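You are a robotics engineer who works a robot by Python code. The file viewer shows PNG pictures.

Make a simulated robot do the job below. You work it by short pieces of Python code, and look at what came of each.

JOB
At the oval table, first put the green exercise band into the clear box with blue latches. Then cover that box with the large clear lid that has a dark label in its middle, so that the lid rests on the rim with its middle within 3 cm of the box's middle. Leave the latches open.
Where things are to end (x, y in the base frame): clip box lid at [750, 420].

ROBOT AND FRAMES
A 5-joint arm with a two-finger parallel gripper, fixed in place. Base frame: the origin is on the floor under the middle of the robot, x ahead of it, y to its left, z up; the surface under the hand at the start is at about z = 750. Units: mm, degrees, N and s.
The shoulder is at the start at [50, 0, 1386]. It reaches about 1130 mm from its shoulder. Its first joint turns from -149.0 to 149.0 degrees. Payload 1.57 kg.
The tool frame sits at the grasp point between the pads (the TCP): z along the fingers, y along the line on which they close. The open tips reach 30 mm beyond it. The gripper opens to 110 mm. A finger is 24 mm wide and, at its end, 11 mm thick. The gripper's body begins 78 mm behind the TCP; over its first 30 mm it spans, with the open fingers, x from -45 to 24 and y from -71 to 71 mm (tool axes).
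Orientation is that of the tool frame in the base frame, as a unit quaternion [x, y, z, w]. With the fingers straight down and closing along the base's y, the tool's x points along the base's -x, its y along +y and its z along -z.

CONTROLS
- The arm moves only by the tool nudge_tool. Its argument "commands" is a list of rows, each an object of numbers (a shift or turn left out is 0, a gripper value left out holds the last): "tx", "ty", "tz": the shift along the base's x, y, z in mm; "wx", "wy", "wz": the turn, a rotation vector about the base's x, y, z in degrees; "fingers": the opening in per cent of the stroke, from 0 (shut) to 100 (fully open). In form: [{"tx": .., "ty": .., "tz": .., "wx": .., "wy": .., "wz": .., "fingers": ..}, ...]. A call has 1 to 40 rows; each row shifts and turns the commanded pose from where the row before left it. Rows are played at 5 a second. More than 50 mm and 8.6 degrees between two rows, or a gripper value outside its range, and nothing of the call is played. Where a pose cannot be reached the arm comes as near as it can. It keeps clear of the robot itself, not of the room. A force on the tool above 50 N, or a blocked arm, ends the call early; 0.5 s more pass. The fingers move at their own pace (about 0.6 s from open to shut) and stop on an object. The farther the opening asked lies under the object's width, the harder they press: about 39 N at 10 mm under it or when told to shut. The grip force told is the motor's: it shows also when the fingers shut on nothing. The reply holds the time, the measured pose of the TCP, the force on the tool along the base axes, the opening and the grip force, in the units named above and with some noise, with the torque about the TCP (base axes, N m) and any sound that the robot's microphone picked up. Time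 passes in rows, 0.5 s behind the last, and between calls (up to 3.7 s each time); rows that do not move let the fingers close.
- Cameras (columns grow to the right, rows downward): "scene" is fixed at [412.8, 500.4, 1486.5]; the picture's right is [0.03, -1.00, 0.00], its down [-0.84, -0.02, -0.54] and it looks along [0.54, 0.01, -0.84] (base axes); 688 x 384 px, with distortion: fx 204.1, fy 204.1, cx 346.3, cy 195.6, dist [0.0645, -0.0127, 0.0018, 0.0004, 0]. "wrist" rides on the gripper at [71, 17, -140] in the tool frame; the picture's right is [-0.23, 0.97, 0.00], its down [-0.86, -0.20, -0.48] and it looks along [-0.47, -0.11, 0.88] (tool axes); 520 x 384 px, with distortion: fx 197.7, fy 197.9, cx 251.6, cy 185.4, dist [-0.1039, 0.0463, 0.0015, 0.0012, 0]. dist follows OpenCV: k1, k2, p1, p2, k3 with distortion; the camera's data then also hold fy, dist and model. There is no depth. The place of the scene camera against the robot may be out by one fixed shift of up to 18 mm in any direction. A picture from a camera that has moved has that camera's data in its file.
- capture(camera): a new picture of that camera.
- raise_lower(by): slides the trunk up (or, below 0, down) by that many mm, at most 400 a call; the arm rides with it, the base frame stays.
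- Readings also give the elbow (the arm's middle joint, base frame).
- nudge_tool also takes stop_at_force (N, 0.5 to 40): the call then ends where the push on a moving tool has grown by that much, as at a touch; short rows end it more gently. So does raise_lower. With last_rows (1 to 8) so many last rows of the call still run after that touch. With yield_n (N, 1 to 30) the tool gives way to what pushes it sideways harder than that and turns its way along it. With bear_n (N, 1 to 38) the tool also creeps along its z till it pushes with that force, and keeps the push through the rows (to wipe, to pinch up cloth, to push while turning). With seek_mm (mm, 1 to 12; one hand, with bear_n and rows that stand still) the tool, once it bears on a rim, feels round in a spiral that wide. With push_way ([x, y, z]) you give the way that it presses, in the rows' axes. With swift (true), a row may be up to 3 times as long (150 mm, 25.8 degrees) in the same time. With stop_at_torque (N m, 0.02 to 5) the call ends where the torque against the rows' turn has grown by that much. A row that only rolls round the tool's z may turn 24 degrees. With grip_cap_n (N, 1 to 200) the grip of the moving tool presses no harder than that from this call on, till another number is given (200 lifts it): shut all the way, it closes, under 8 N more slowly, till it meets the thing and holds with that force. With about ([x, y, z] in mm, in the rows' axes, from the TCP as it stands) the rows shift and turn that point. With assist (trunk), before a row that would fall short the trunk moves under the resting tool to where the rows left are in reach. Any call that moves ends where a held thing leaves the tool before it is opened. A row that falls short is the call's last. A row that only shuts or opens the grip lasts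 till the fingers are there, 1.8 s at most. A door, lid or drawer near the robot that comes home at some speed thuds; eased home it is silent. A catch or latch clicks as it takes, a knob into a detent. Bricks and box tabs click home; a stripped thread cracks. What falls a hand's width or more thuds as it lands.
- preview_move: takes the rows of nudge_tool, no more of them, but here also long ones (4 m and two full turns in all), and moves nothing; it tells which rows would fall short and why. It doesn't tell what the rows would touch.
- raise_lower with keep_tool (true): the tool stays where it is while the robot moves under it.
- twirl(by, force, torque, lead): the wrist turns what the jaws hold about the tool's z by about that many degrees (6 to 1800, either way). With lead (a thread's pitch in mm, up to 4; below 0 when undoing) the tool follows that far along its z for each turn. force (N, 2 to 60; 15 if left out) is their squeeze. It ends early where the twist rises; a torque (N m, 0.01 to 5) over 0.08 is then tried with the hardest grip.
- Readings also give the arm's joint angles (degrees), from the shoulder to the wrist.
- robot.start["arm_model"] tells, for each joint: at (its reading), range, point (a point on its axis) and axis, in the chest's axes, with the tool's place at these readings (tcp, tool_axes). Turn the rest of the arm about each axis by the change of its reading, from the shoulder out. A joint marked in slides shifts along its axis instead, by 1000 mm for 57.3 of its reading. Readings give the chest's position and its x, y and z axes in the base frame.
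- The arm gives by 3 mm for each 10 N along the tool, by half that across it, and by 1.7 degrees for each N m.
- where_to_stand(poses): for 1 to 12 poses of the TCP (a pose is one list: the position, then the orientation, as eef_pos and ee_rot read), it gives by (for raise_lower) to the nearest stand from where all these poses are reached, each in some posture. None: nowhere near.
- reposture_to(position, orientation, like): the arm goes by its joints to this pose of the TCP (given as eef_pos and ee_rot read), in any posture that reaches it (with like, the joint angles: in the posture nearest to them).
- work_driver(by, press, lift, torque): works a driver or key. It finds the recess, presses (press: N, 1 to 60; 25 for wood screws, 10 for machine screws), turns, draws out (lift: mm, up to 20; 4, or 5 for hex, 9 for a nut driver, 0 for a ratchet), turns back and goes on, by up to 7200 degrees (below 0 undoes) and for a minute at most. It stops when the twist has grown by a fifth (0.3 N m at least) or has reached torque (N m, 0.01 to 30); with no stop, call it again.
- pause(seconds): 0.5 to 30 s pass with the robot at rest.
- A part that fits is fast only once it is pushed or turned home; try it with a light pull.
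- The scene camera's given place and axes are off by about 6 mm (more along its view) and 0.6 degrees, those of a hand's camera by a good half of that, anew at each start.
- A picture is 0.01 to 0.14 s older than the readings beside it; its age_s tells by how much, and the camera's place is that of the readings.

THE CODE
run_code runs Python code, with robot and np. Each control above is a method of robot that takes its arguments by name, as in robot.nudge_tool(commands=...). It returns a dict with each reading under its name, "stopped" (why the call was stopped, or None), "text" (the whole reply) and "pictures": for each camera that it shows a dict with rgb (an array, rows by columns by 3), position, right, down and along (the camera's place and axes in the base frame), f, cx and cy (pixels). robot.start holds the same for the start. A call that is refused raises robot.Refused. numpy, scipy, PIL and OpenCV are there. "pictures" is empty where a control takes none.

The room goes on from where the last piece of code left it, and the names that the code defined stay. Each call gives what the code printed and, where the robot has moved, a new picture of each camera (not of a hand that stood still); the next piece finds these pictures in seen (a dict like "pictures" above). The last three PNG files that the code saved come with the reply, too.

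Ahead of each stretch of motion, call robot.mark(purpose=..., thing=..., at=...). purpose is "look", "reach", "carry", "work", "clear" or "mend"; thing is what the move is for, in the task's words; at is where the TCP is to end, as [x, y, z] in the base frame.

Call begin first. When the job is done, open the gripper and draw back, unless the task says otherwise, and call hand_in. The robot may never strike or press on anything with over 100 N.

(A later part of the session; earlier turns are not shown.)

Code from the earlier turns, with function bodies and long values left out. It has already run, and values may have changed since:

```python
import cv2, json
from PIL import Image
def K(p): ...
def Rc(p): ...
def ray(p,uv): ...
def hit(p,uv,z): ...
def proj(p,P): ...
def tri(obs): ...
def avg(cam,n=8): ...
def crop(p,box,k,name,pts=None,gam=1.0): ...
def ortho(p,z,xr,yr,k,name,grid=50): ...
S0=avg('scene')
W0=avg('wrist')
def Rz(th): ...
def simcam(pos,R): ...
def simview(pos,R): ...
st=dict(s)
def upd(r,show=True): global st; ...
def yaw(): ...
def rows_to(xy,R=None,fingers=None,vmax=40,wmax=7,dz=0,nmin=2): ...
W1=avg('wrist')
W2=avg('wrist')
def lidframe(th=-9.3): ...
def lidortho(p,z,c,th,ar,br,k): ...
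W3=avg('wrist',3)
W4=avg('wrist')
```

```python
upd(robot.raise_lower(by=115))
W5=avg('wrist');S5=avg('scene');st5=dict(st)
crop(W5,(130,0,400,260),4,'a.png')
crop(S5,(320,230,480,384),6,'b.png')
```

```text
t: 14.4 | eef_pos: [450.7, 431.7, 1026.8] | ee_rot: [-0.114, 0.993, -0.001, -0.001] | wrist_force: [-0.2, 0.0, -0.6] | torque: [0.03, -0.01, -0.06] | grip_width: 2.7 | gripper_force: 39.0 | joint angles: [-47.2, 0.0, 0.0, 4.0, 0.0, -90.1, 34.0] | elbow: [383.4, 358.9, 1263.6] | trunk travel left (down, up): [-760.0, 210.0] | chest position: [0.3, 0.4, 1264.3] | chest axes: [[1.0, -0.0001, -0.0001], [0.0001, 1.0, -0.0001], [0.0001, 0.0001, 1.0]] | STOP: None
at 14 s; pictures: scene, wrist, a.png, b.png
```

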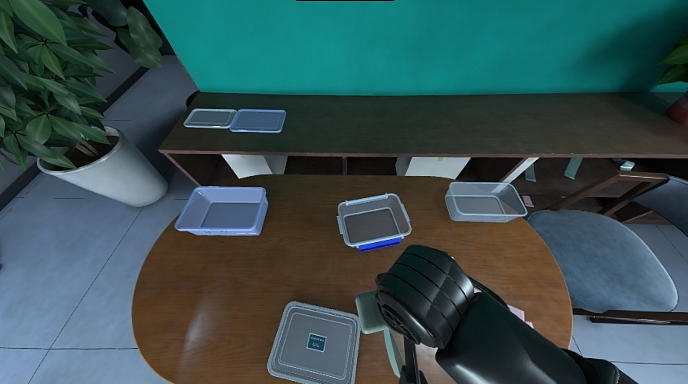

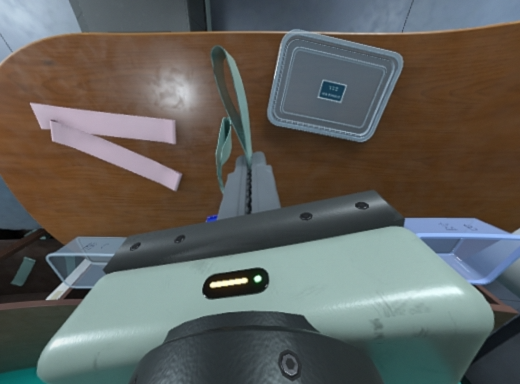

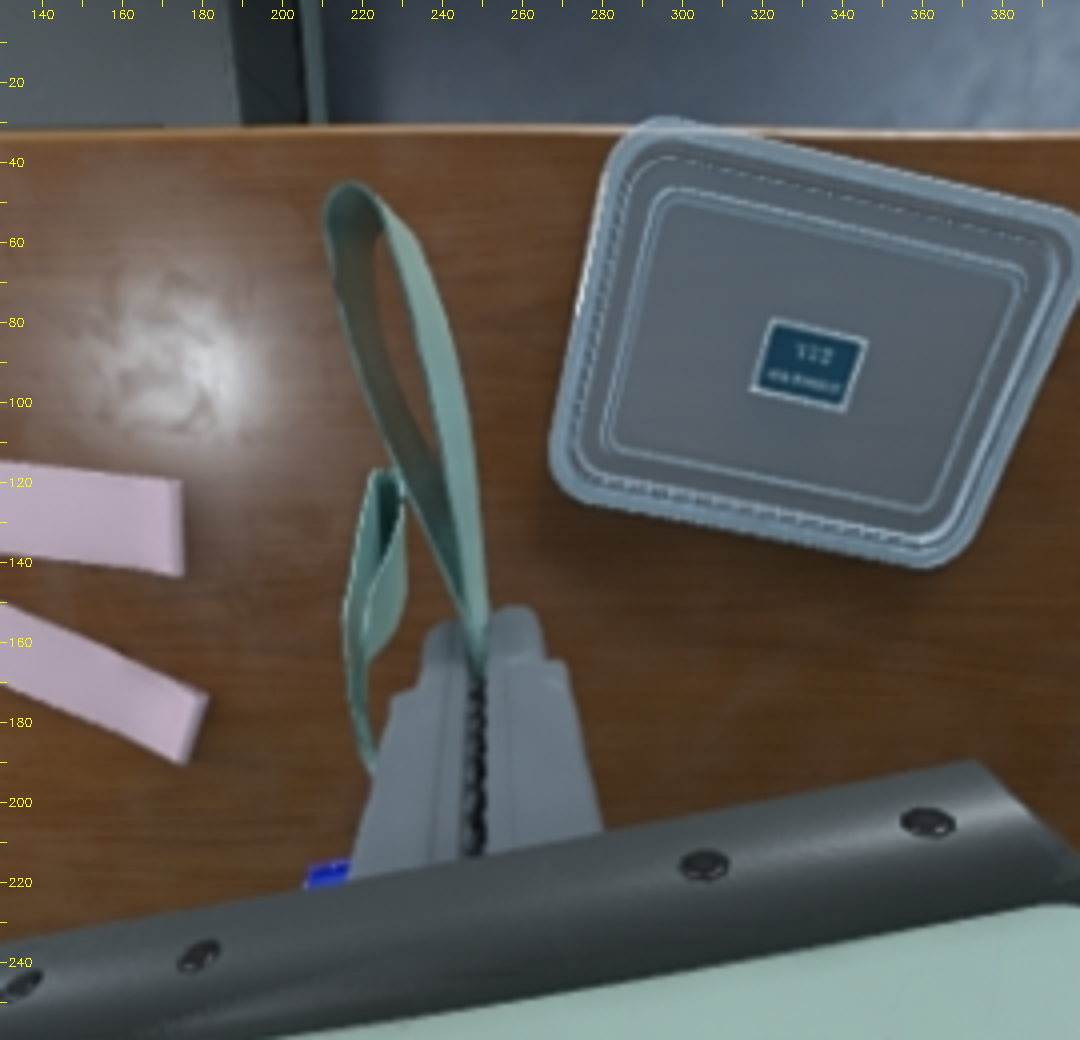

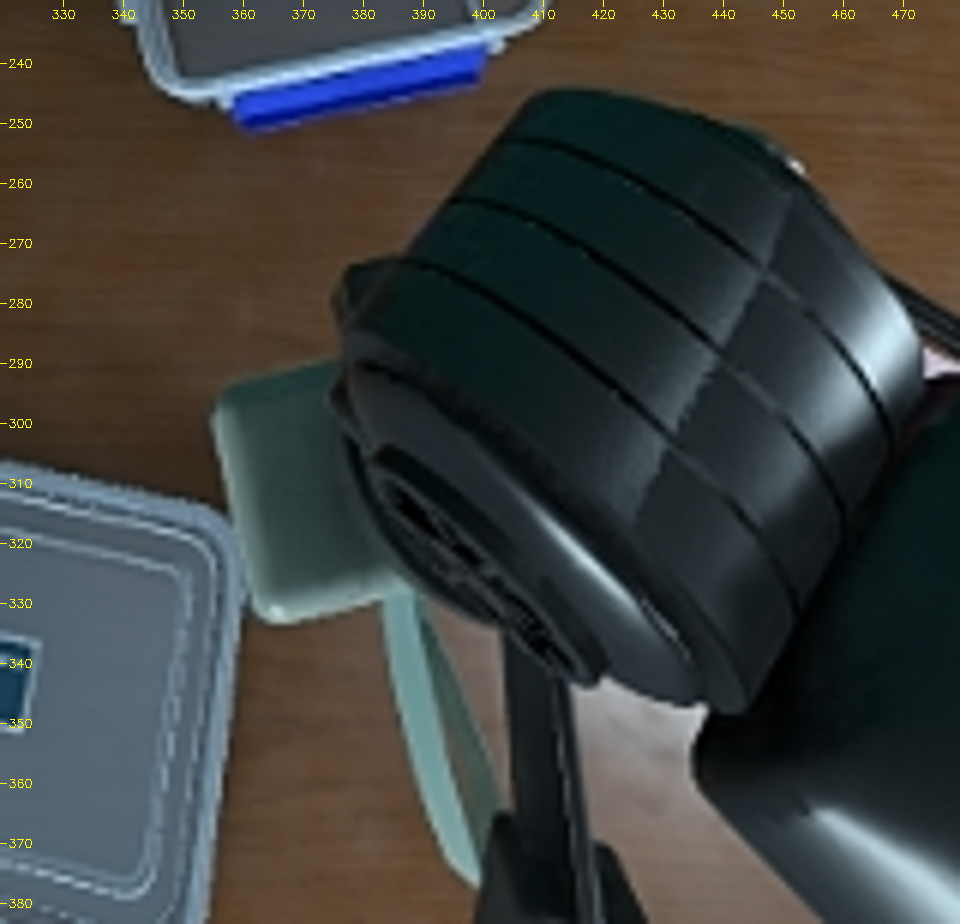

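```python
robot.mark(purpose='carry',thing='green exercise band',at=[732,446,812])
rows=rows_to([732,446],Rz(103.5),vmax=35,wmax=8)
print(len(rows),robot.preview_move(commands=rows)['text'])
upd(robot.nudge_tool(commands=rows))
W6=avg('wrist');S6=avg('scene');st6=dict(st)
crop(W6,(130,0,400,260),4,'a.png')
crop(S6,(320,100,480,270),6,'b.png')
```

```text
17 every row is in reach
t: 18.1 | eef_pos: [732.4, 445.1, 1026.4] | ee_rot: [0.786, -0.619, -0.003, 0.0] | wrist_force: [0.3, -1.6, 0.5] | torque: [-0.01, -0.02, -0.11] | grip_width: 2.7 | gripper_force: 38.9 | joint angles: [-33.0, 0.0, 0.0, 16.9, 0.4, -90.1, -70.6] | elbow: [648.2, 386.8, 1263.4] | joints allow a turn about the tool's z of: [240.0, -100.0] | trunk travel left (down, up): [-760.0, 210.0] | chest position: [0.3, 0.4, 1264.3] | chest axes: [[1.0, -0.0001, -0.0001], [0.0001, 1.0, -0.0001], [0.0001, 0.0001, 1.0]] | STOP: None
at 22 s; pictures: scene, wrist, a.png, b.png
```

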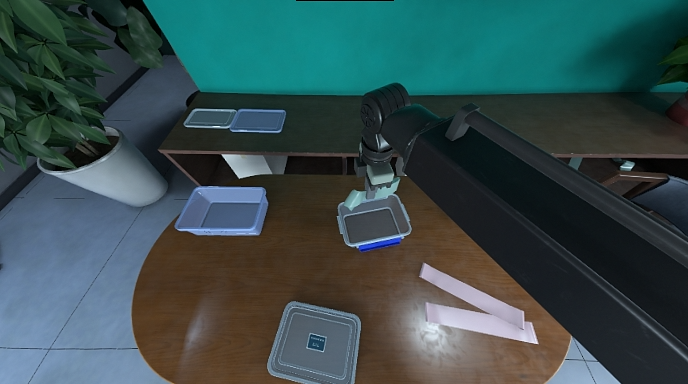

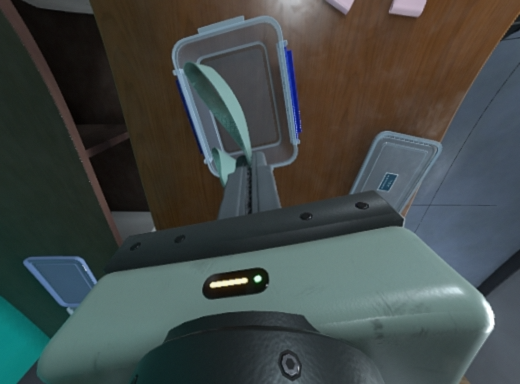

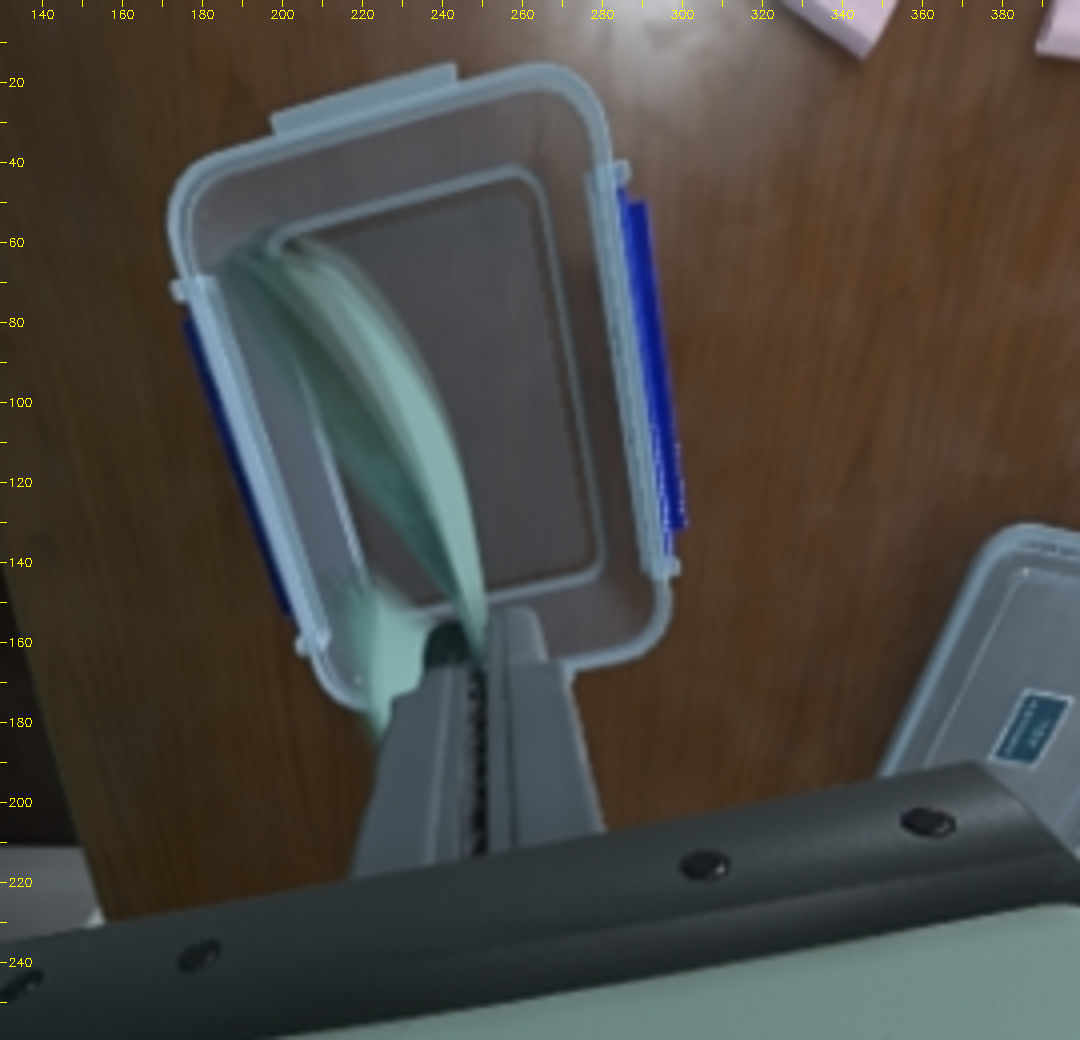

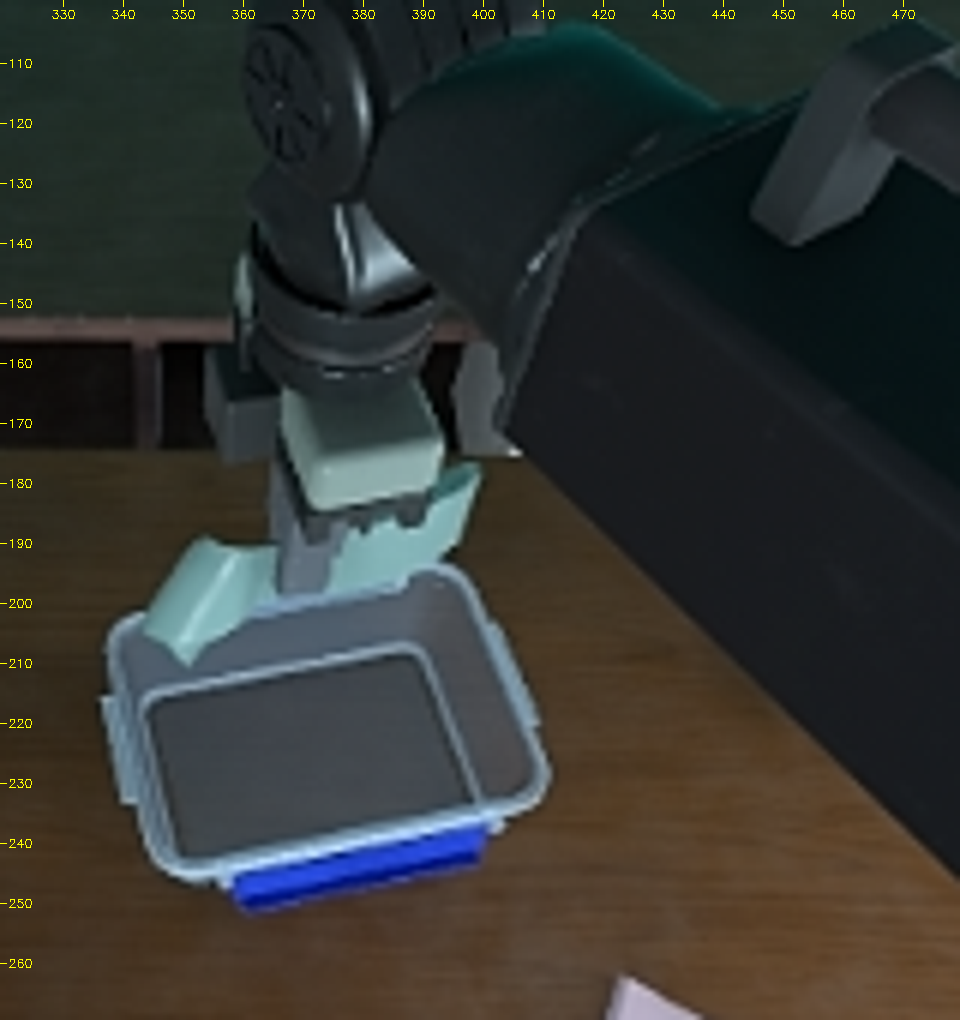

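```python
W6b=avg('wrist',4);S6b=avg('scene',4)
crop(W6b,(150,0,330,220),5,'a.png')
crop(S6b,(330,160,420,230),12,'b.png')
Image.fromarray(np.hstack([lidortho(p,820,(752,416),13.5,(-120,120),(-140,140),2.5) for p in (W6b,W0)])).save('c.png')
for k,a,b,c in [('R tab near',(243,15.5),(356.5,121),(409,220)),('R tab far',(197,28.5),(362,146.5),(402,203.5)),('farR lug',(172.5,72),(384,159),(386,193)),('farL lug',(204,161.5),(448,133),(346,200.5))]:
    print(k,tri([(W6b,np.array(a)),(W0,np.array(b))]),tri([(W6b,np.array(a)),(S0,np.array(c))]))
print(proj(S6b,np.array(st['eef_pos'])+[0,0,-30]))
```

```text
R tab near (array([746.68467687, 286.8874935 , 810.7665651 ]), [array([-0.7, -0.3]), array([ 0.1, -0.4])]) (array([745.40375748, 284.08627523, 807.87090519]), [array([ 0.3, -2.1]), array([-0.7, -0.1])])
R tab far (array([815.12160285, 301.85488307, 809.75050281]), [array([-0.8, -0.3]), array([ 0.1, -0.4])]) (array([813.79450663, 300.37905863, 808.90424303]), [array([ 0.1, -1.4]), array([-0.5, -0.1])])
farR lug (array([859.90242451, 359.14485983, 814.77315484]), [array([-1.1, -0.3]), array([ 0.1, -0.7])]) (array([857.56489488, 358.13509263, 813.79361109]), [array([ 0.4, -1. ]), array([-0.4, -0.2])])
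farL lug (array([823.14042773, 511.39422024, 817.03275058]), [array([-0.7, -0.2]), array([ 0.3, -0.5])]) (array([822.73945347, 513.98793661, 808.20016103]), [array([ 0.6, -0.7]), array([-0.3, -0.4])])
[[368.73088421 193.67880585]]
at 22 s; pictures: a.png, b.png, c.png
```

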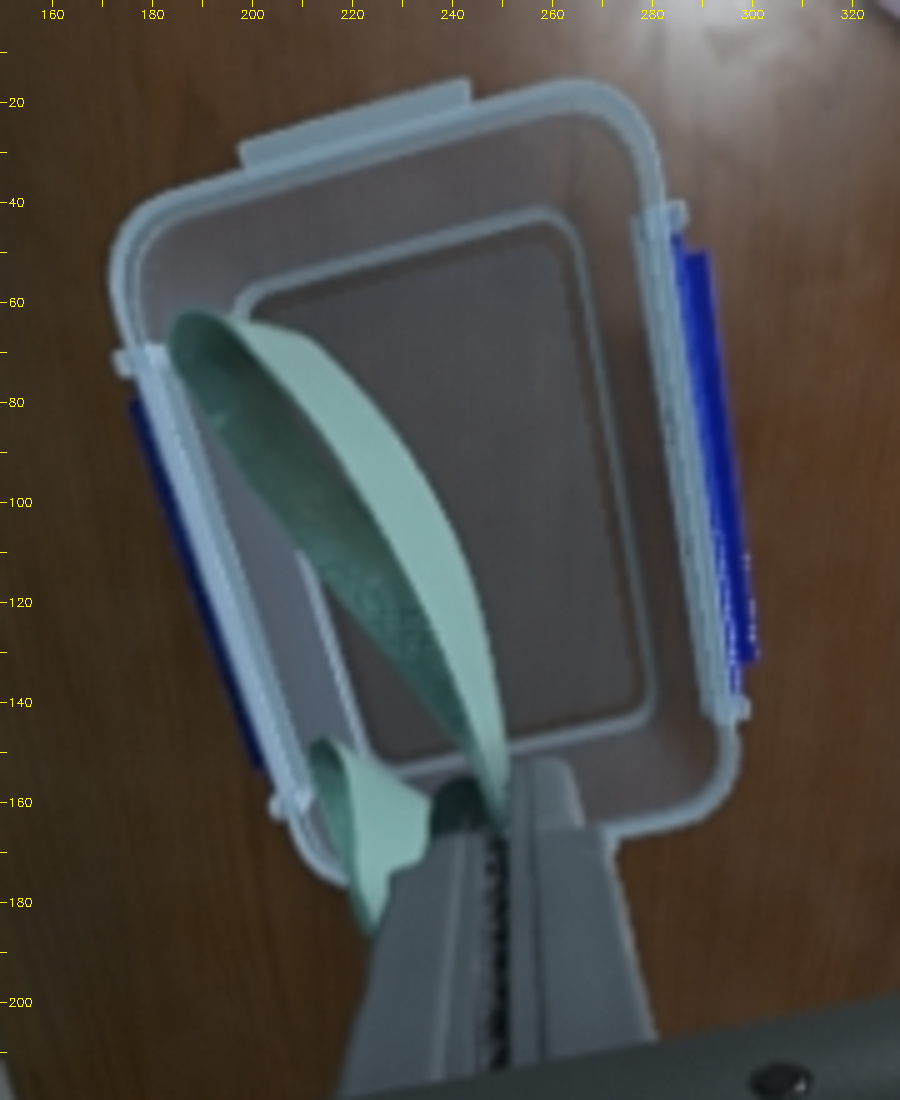

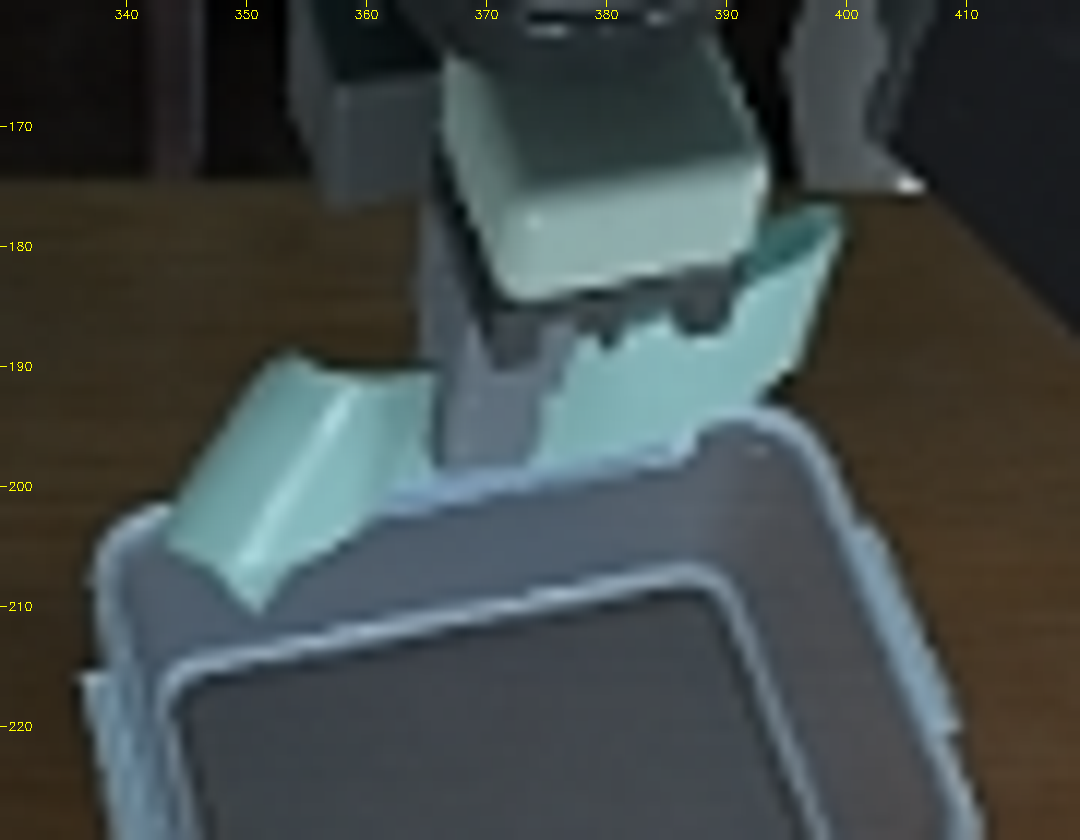

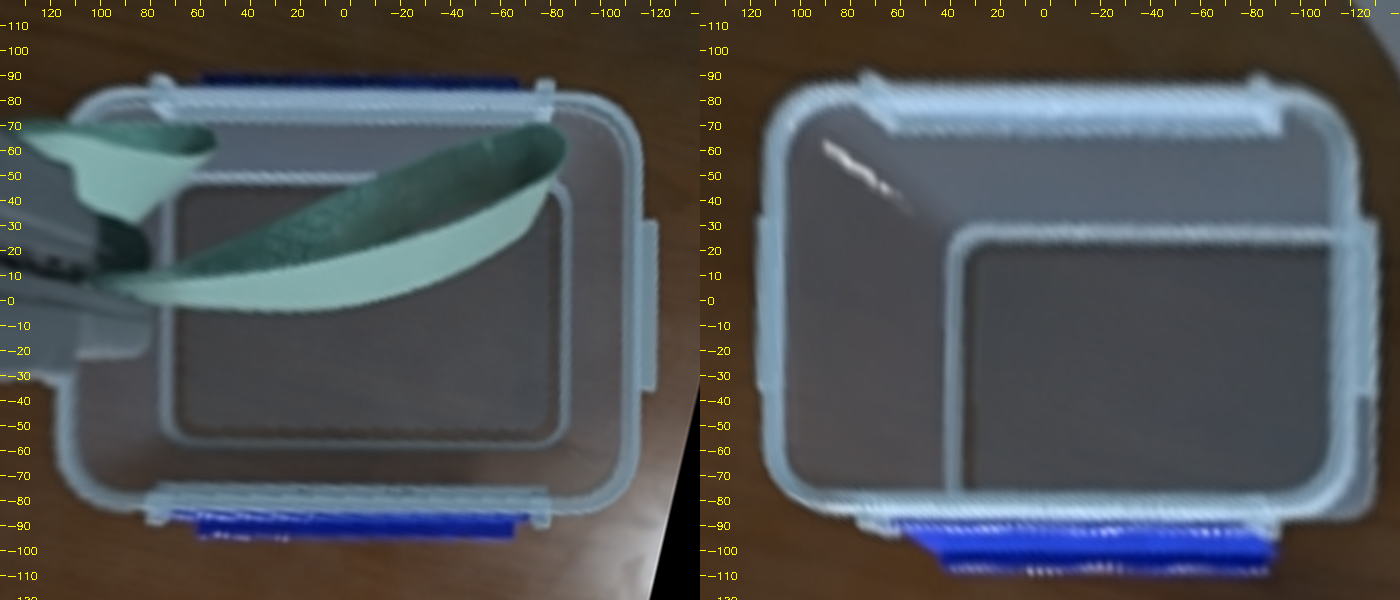

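```python
ea,eb=lidframe(13.5);BC=np.array([752,416.])
def inbox(X): d=np.array(X[:2])-BC;return np.round([d@ea,d@eb,X[2]],1)
print('tcp',inbox(st['eef_pos']))
for a,b in [((398.5,177),(186,62)),((351,210),(213,148)),((343.5,205),(213,148)),((351,210),(236,160))]:
    X,e=tri([(S6b,np.array(a)),(W6b,np.array(b))]);print(inbox(X),e)
for z in (980,950,920,890):
    print(z,[inbox(X) for X in hit(S6b,[(343.5,205),(351,210),(353,189)],z)],inbox(hit(W6b,[(213,148)],z)[0]))
```

```text
tcp [ -12.3   32.9 1026.4]
[   9.8  -58.5 1021.4] [array([0., 0.]), array([-0.1,  0.2])]
[ 73.   65.5 766.9] [array([-1. , -1.2]), array([ 2. , -2.3])]
[ 91.2  80.  755.6] [array([2. , 1.9]), array([-3. ,  4.3])]
[ 23.7  74.8 851.2] [array([-0.3, -0.3]), array([ 0.5, -0.6])]
980 [array([-24.7, 109.2, 980. ]), array([-44.9,  91.8, 980. ]), array([ 23.6,  70.3, 980. ])] [ 21.6  11.3 980. ]
950 [array([ -7.8, 106.1, 950. ]), array([-29.2,  87.7, 950. ]), array([ 43.4,  64.9, 950. ])] [ 29.6  19.4 950. ]
920 [array([  9.1, 103.1, 920. ]), array([-13.5,  83.6, 920. ]), array([ 63.1,  59.5, 920. ])] [ 37.7  27.6 920. ]
890 [array([ 26., 100., 890.]), array([  2.2,  79.5, 890. ]), array([ 82.9,  54.1, 890. ])] [ 45.7  35.8 890. ]
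at 22 s; pictures: none, as the robot has not moved
```

```python
tgt=BC-10*ea+11*eb
robot.mark(purpose='carry',thing='green exercise band',at=[float(tgt[0]),float(tgt[1]),808])
upd(robot.nudge_tool(commands=rows_to(tgt,nmin=4)))
upd(robot.raise_lower(by=-165))
W7=avg('wrist',3);S7=avg('scene',3)
crop(W7,(80,0,400,240),4,'a.png')
crop(S7,(320,170,430,270),9,'b.png')
```

```text
t: 23.5 | eef_pos: [738.8, 425.2, 1026.5] | ee_rot: [0.785, -0.619, -0.003, 0.0] | wrist_force: [-0.2, 0.9, -0.9] | torque: [-0.02, -0.03, -0.05] | grip_width: 2.7 | gripper_force: 39.0 | joint angles: [-31.5, 0.0, 0.0, 16.7, 0.4, -90.0, -72.0] | elbow: [653.1, 370.4, 1264.7] | joints allow a turn about the tool's z of: [240.0, -100.0] | trunk travel left (down, up): [-760.0, 210.0] | chest position: [0.3, 0.3, 1264.3] | chest axes: [[1.0, 0.0, -0.0001], [0.0, 1.0, 0.0], [0.0001, 0.0, 1.0]] | STOP: None
t: 26.3 | eef_pos: [740.4, 425.8, 862.2] | ee_rot: [0.785, -0.619, -0.003, 0.0] | wrist_force: [0.7, 0.7, -0.5] | torque: [0.01, 0.0, -0.07] | grip_width: 2.7 | gripper_force: 38.4 | joint angles: [-31.6, 0.0, 0.0, 16.7, 0.3, -90.0, -71.9] | elbow: [654.6, 372.5, 1100.7] | trunk travel left (down, up): [-595.0, 375.0] | chest position: [-0.0, -0.9, 1099.4] | chest axes: [[1.0, 0.0, -0.0001], [0.0, 1.0, -0.0001], [0.0001, 0.0001, 1.0]] | STOP: None
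at 27 s; pictures: scene, wrist, a.png, b.png
```

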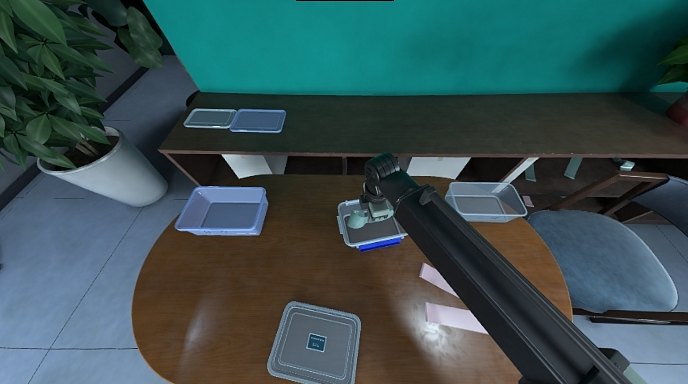

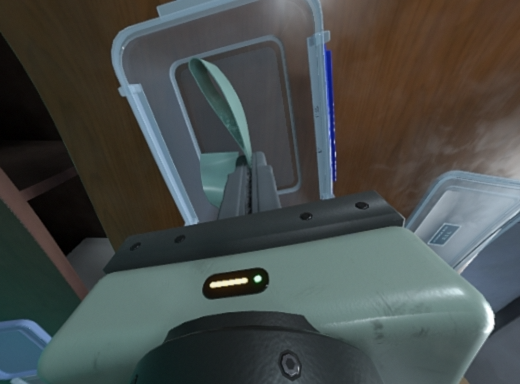

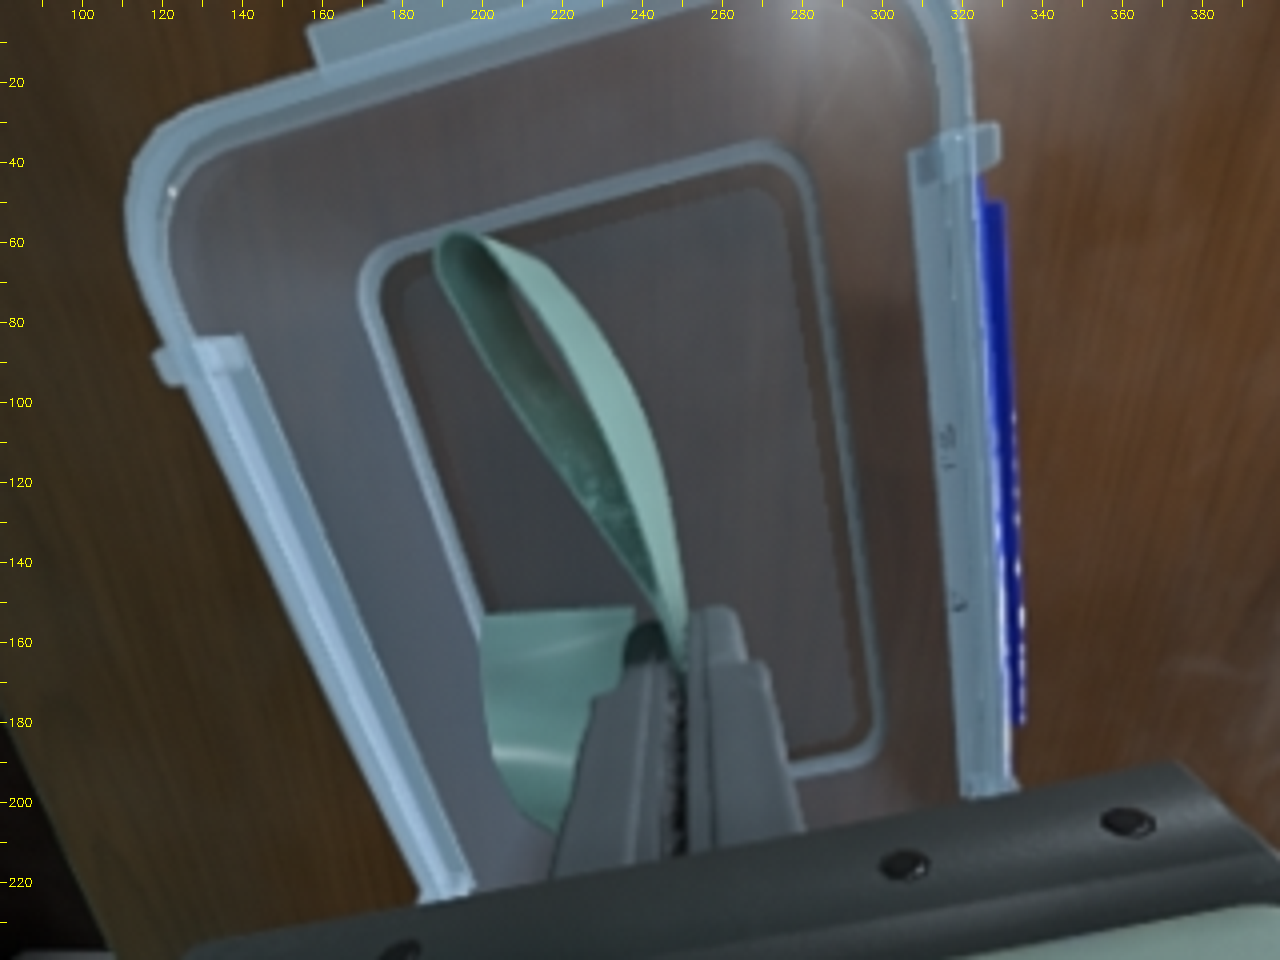

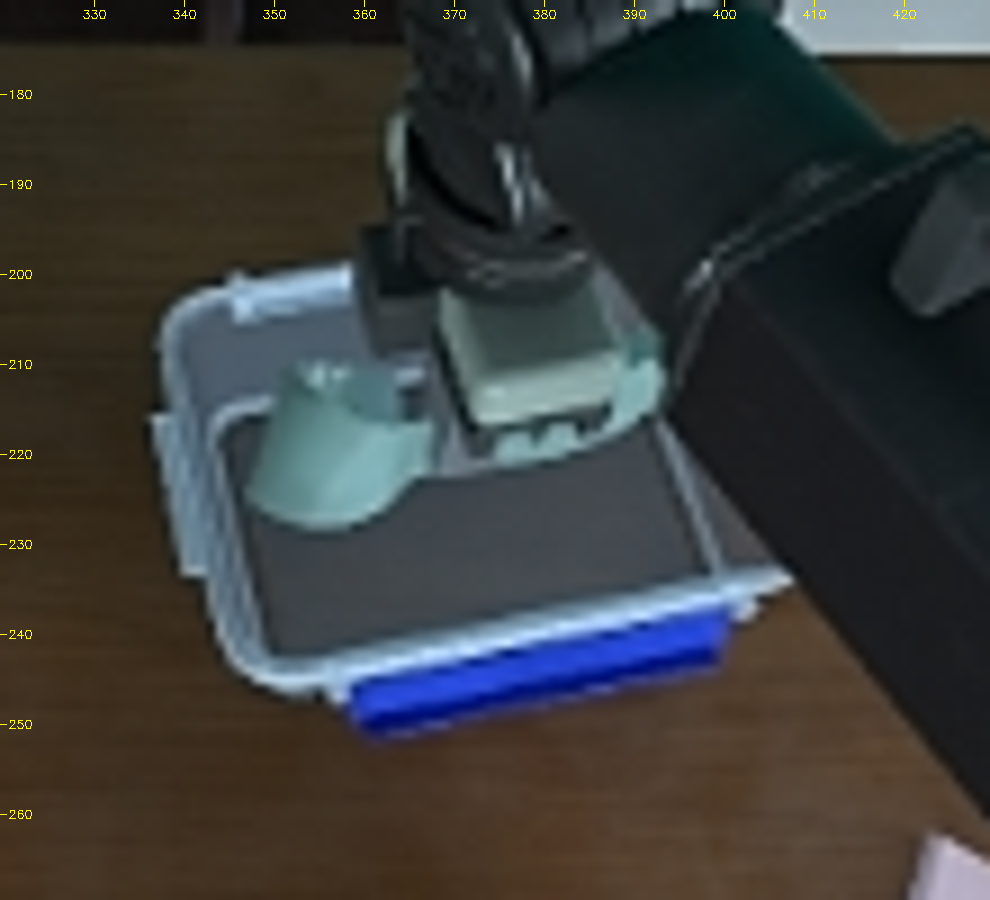

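```python
upd(robot.raise_lower(by=-56))
W8=avg('wrist',3);S8=avg('scene',3)
crop(W8,(60,0,400,240),4,'a.png')
crop(S8,(320,170,430,270),9,'b.png')
```

```text
t: 27.9 | eef_pos: [740.0, 425.4, 804.7] | ee_rot: [0.785, -0.619, -0.002, -0.001] | wrist_force: [-0.1, 0.4, 0.7] | torque: [0.01, 0.02, -0.08] | grip_width: 2.7 | gripper_force: 38.7 | joint angles: [-31.6, 0.0, 0.0, 16.7, 0.3, -90.0, -71.9] | elbow: [654.5, 373.9, 1043.6] | trunk travel left (down, up): [-539.0, 431.0] | chest position: [0.2, 0.4, 1043.4] | chest axes: [[1.0, 0.0, -0.0001], [0.0, 1.0, -0.0001], [0.0001, 0.0001, 1.0]] | STOP: None
at 28 s; pictures: scene, wrist, a.png, b.png
```

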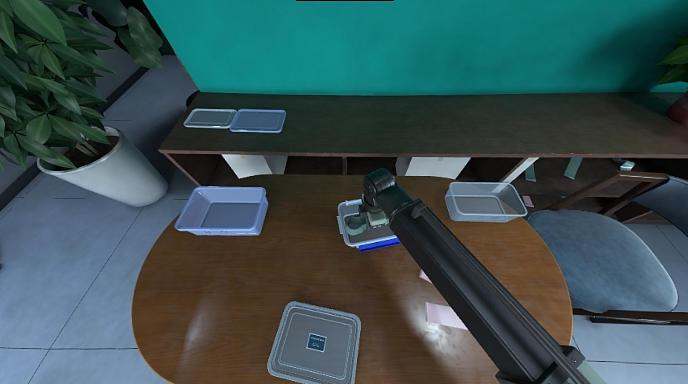

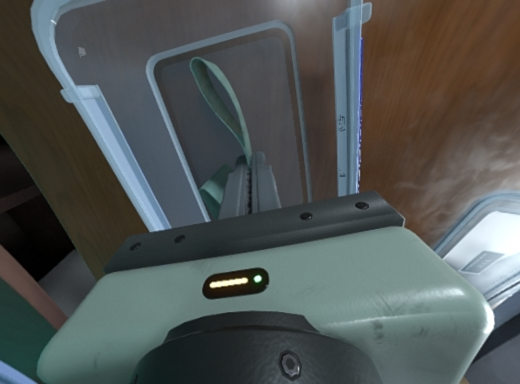

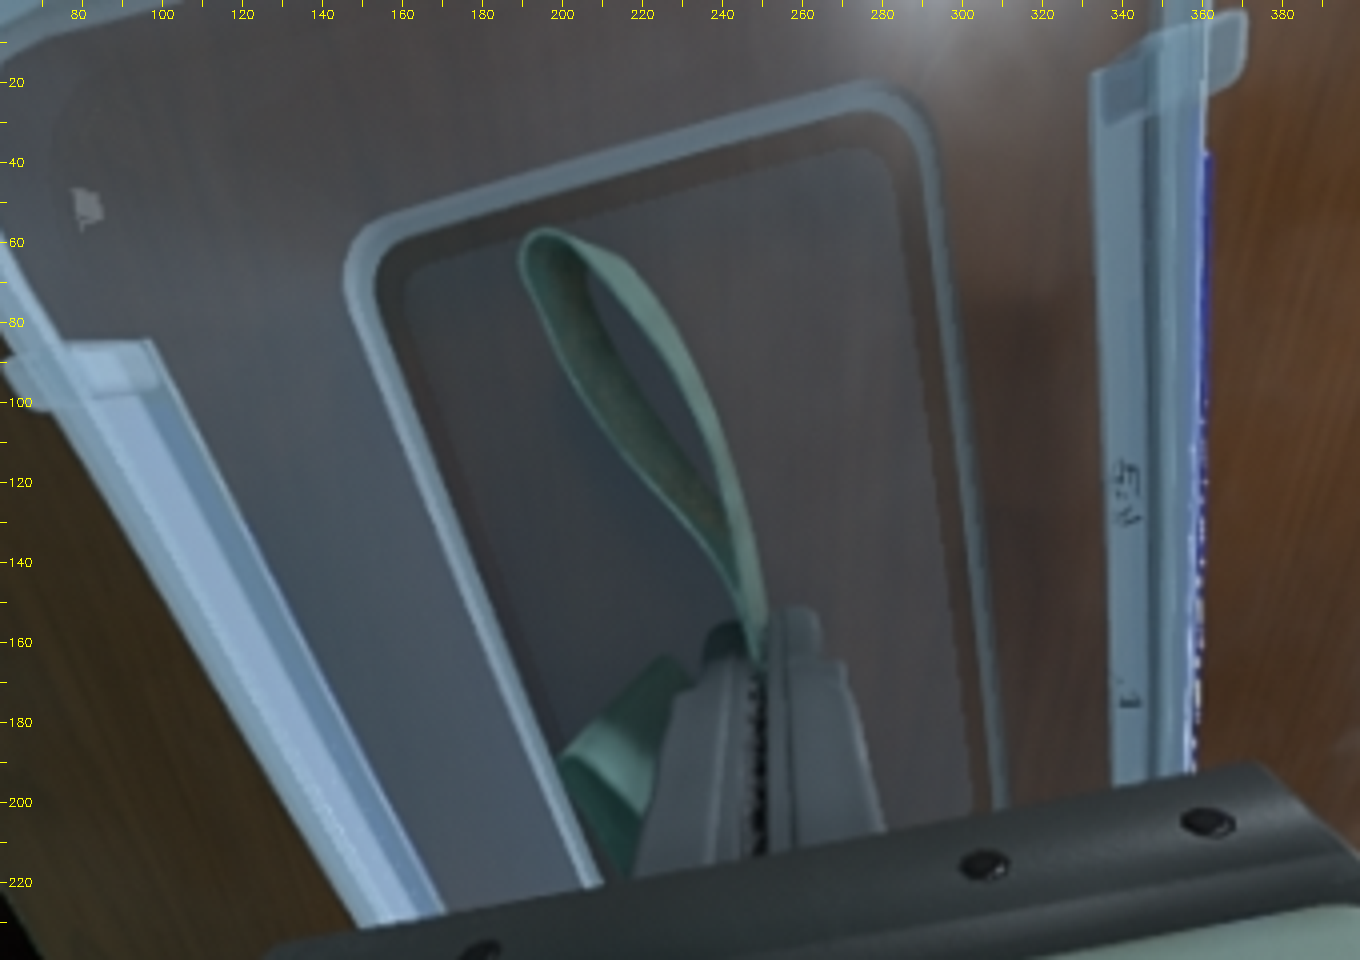

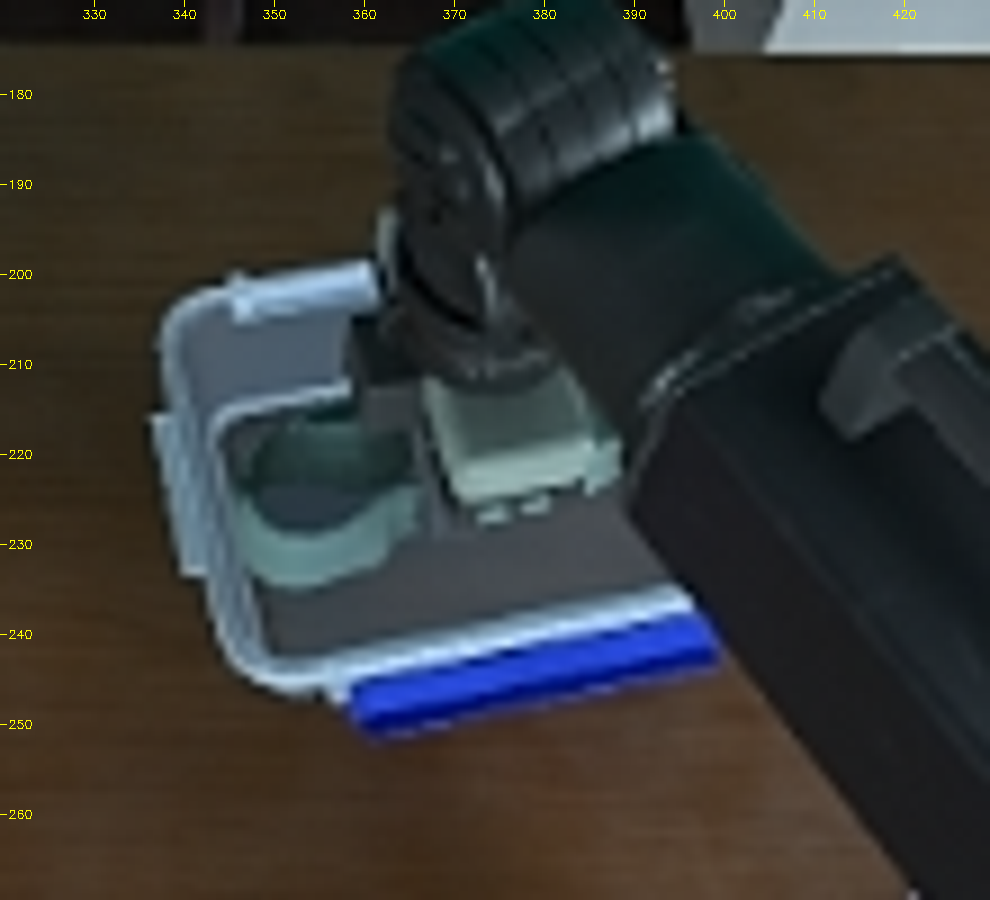

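```python
robot.mark(purpose='clear',thing='green exercise band',at=[740,425,875])
upd(robot.nudge_tool(commands=[{'fingers':33},{}]))
upd(robot.raise_lower(by=70))
W9=avg('wrist',4);S9=avg('scene',4)
crop(W9,(60,0,400,240),4,'a.png')
crop(S9,(320,170,430,270),9,'b.png')
crop(W9,(380,140,520,290),8,'c.png')
```

```text
t: 29.6 | eef_pos: [740.8, 426.2, 806.1] | ee_rot: [0.785, -0.619, -0.002, -0.001] | wrist_force: [0.5, -0.9, -0.4] | mean force: [-0.02, 0.2, -0.25] | torque: [-0.05, 0.02, 0.04] | grip_width: 36.3 | gripper_force: 0.0 | joint angles: [-31.6, 0.0, 0.0, 16.7, 0.3, -90.0, -71.9] | elbow: [655.4, 374.6, 1042.0] | joints allow a turn about the tool's z of: [240.0, -100.0] | trunk travel left (down, up): [-539.0, 431.0] | chest position: [-0.1, -0.1, 1044.4] | chest axes: [[1.0, 0.0, -0.0001], [0.0, 1.0, -0.0001], [0.0001, 0.0001, 1.0]] | STOP: None
t: 31.0 | eef_pos: [740.1, 425.5, 875.5] | ee_rot: [0.785, -0.619, -0.002, -0.001] | wrist_force: [0.0, 0.1, -0.4] | torque: [0.02, 0.02, 0.02] | grip_width: 36.3 | gripper_force: 0.0 | joint angles: [-31.6, 0.0, 0.0, 16.6, 0.3, -90.1, -72.0] | elbow: [657.1, 374.2, 1115.3] | trunk travel left (down, up): [-609.0, 361.0] | chest position: [0.5, 0.5, 1113.3] | chest axes: [[1.0, 0.0, -0.0001], [0.0, 1.0, 0.0], [0.0001, 0.0, 1.0]] | STOP: None
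at 31 s; pictures: scene, wrist, a.png, b.png, c.png
```

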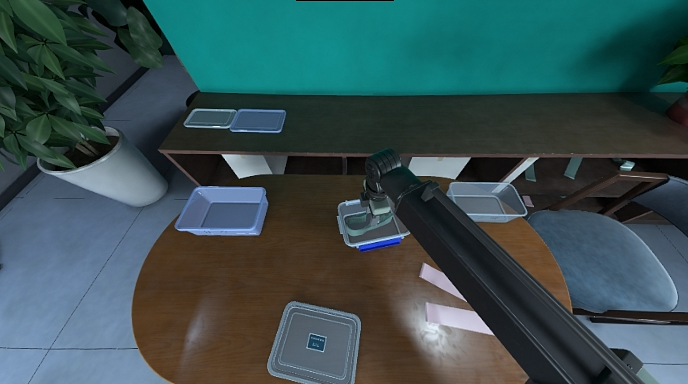

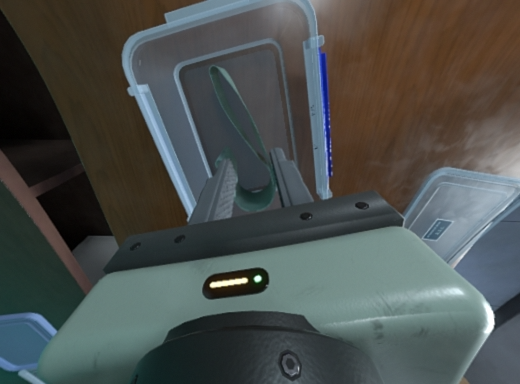

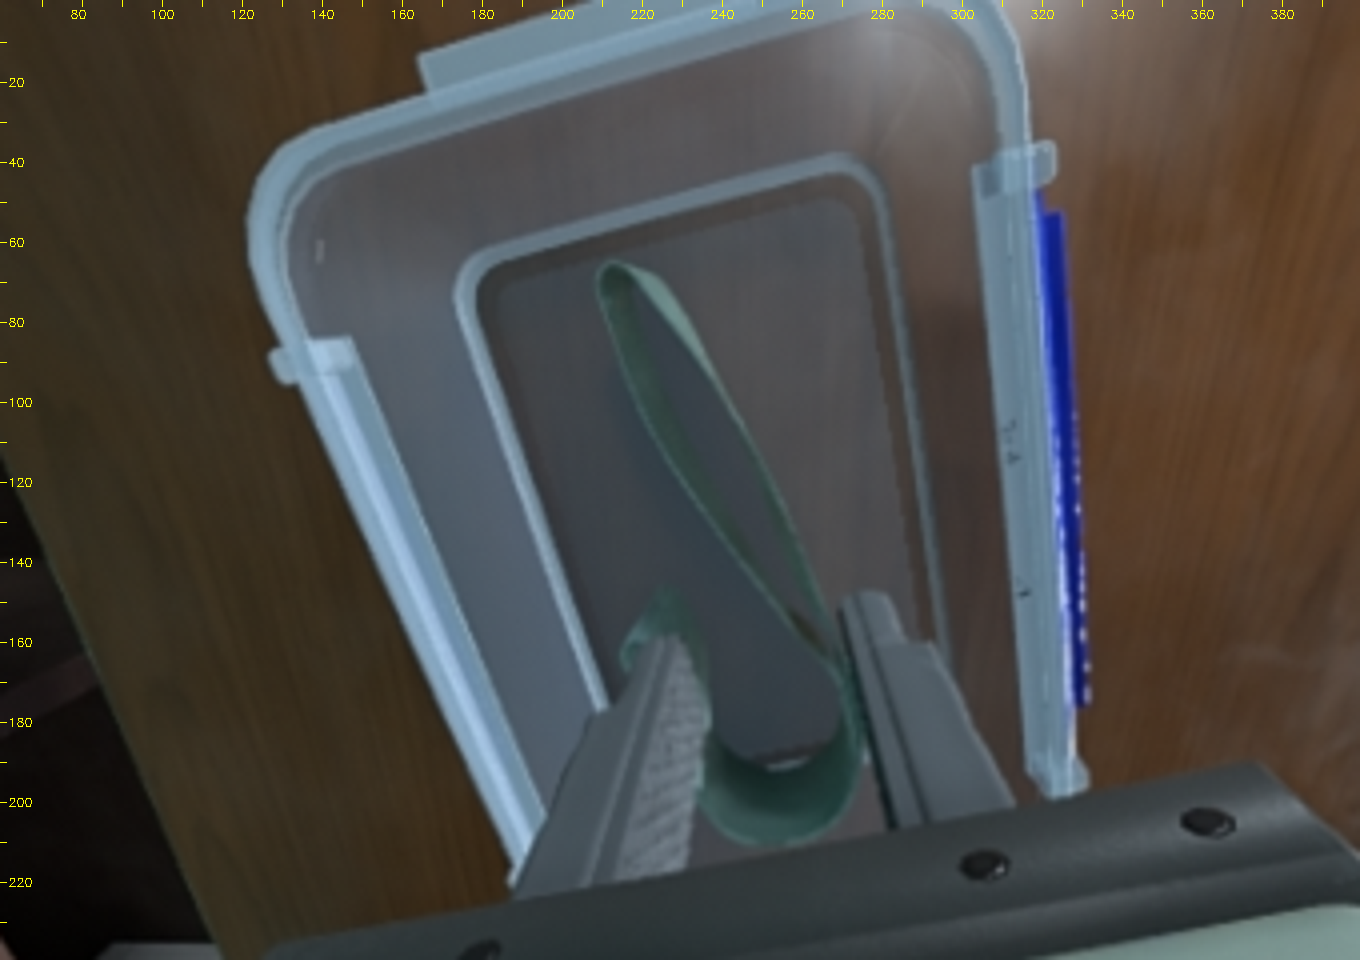

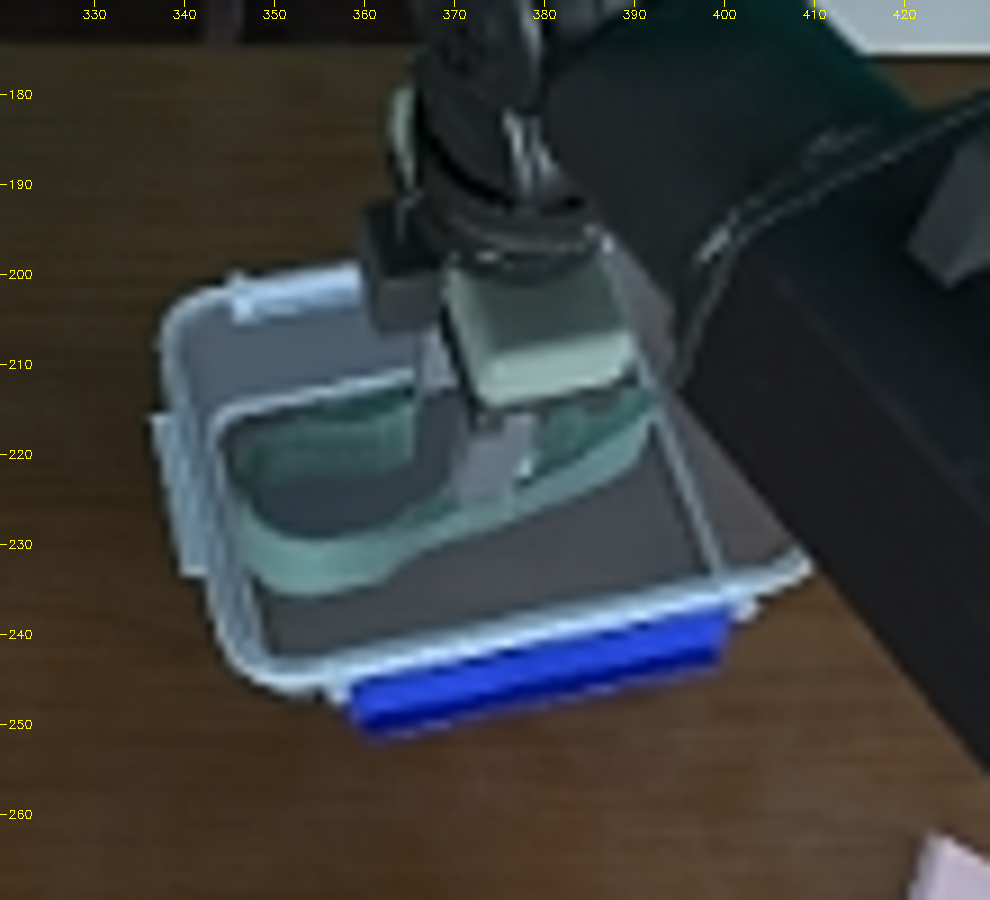

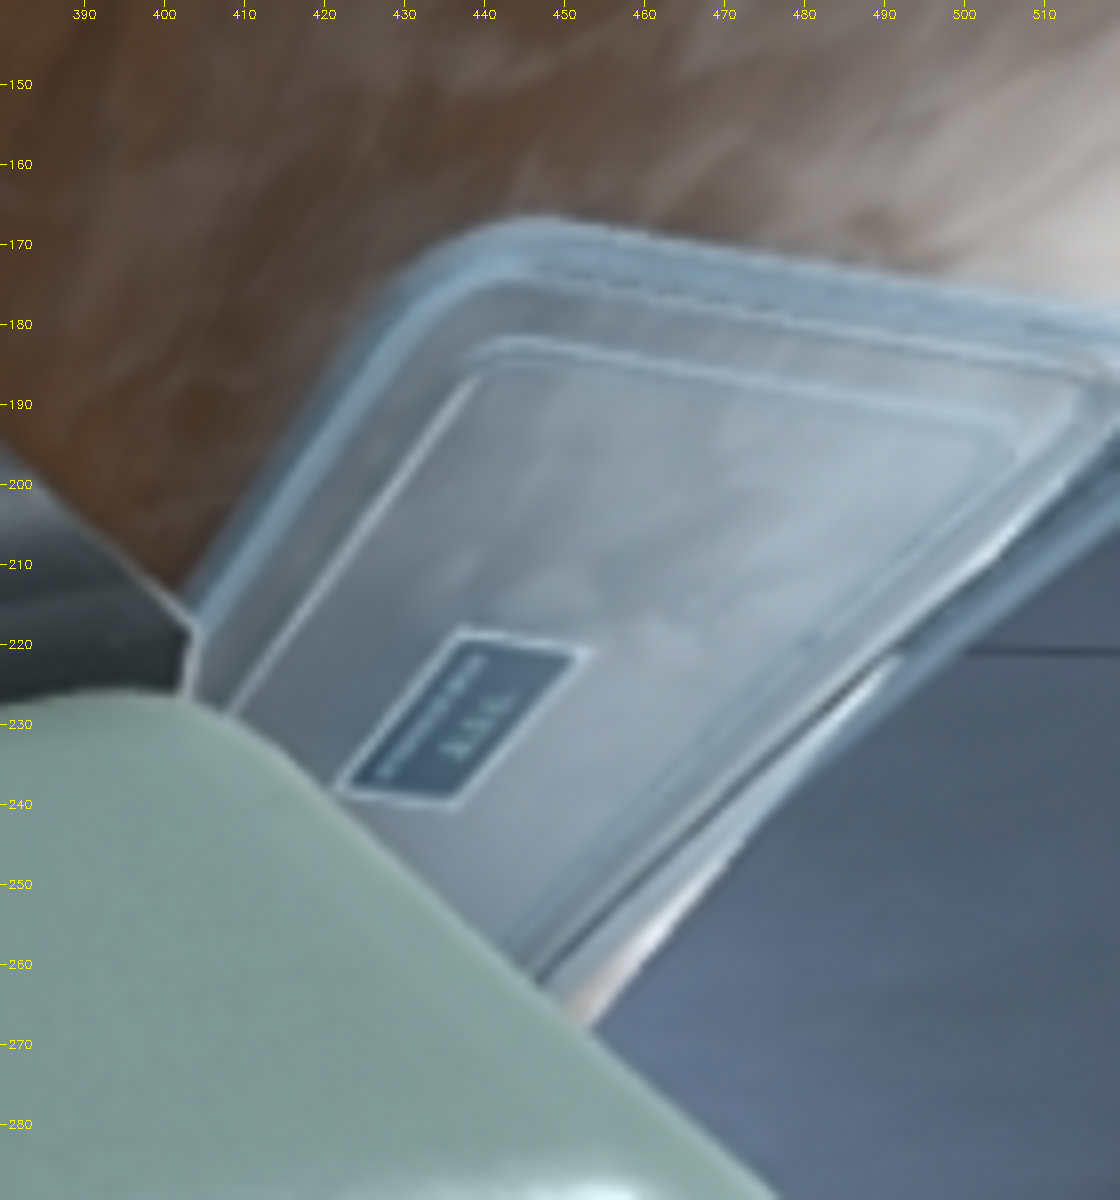

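```python
LC=(392,585);LT=-9.0
def tile(ps,z,ar,br,k,c=LC,th=LT,ncol=4):
    ims=[lidortho(p,z,c,th,ar,br,k) for p in ps]
    while len(ims)%ncol: ims.append(ims[0]*0)
    return np.vstack([np.hstack(ims[i:i+ncol]) for i in range(0,len(ims),ncol)])
VW=[W1,W2,W4,W5,W6b,W7,W8,W9]
Image.fromarray(tile(VW,753,(-35,35),(-35,35),5)).save('a.png')
Image.fromarray(tile(VW,753,(-110,110),(-135,0),2.8)).save('b.png')
crop(W8,(400,170,520,310),9,'c.png')
```

```text
at 31 s; pictures: a.png, b.png, c.png
```

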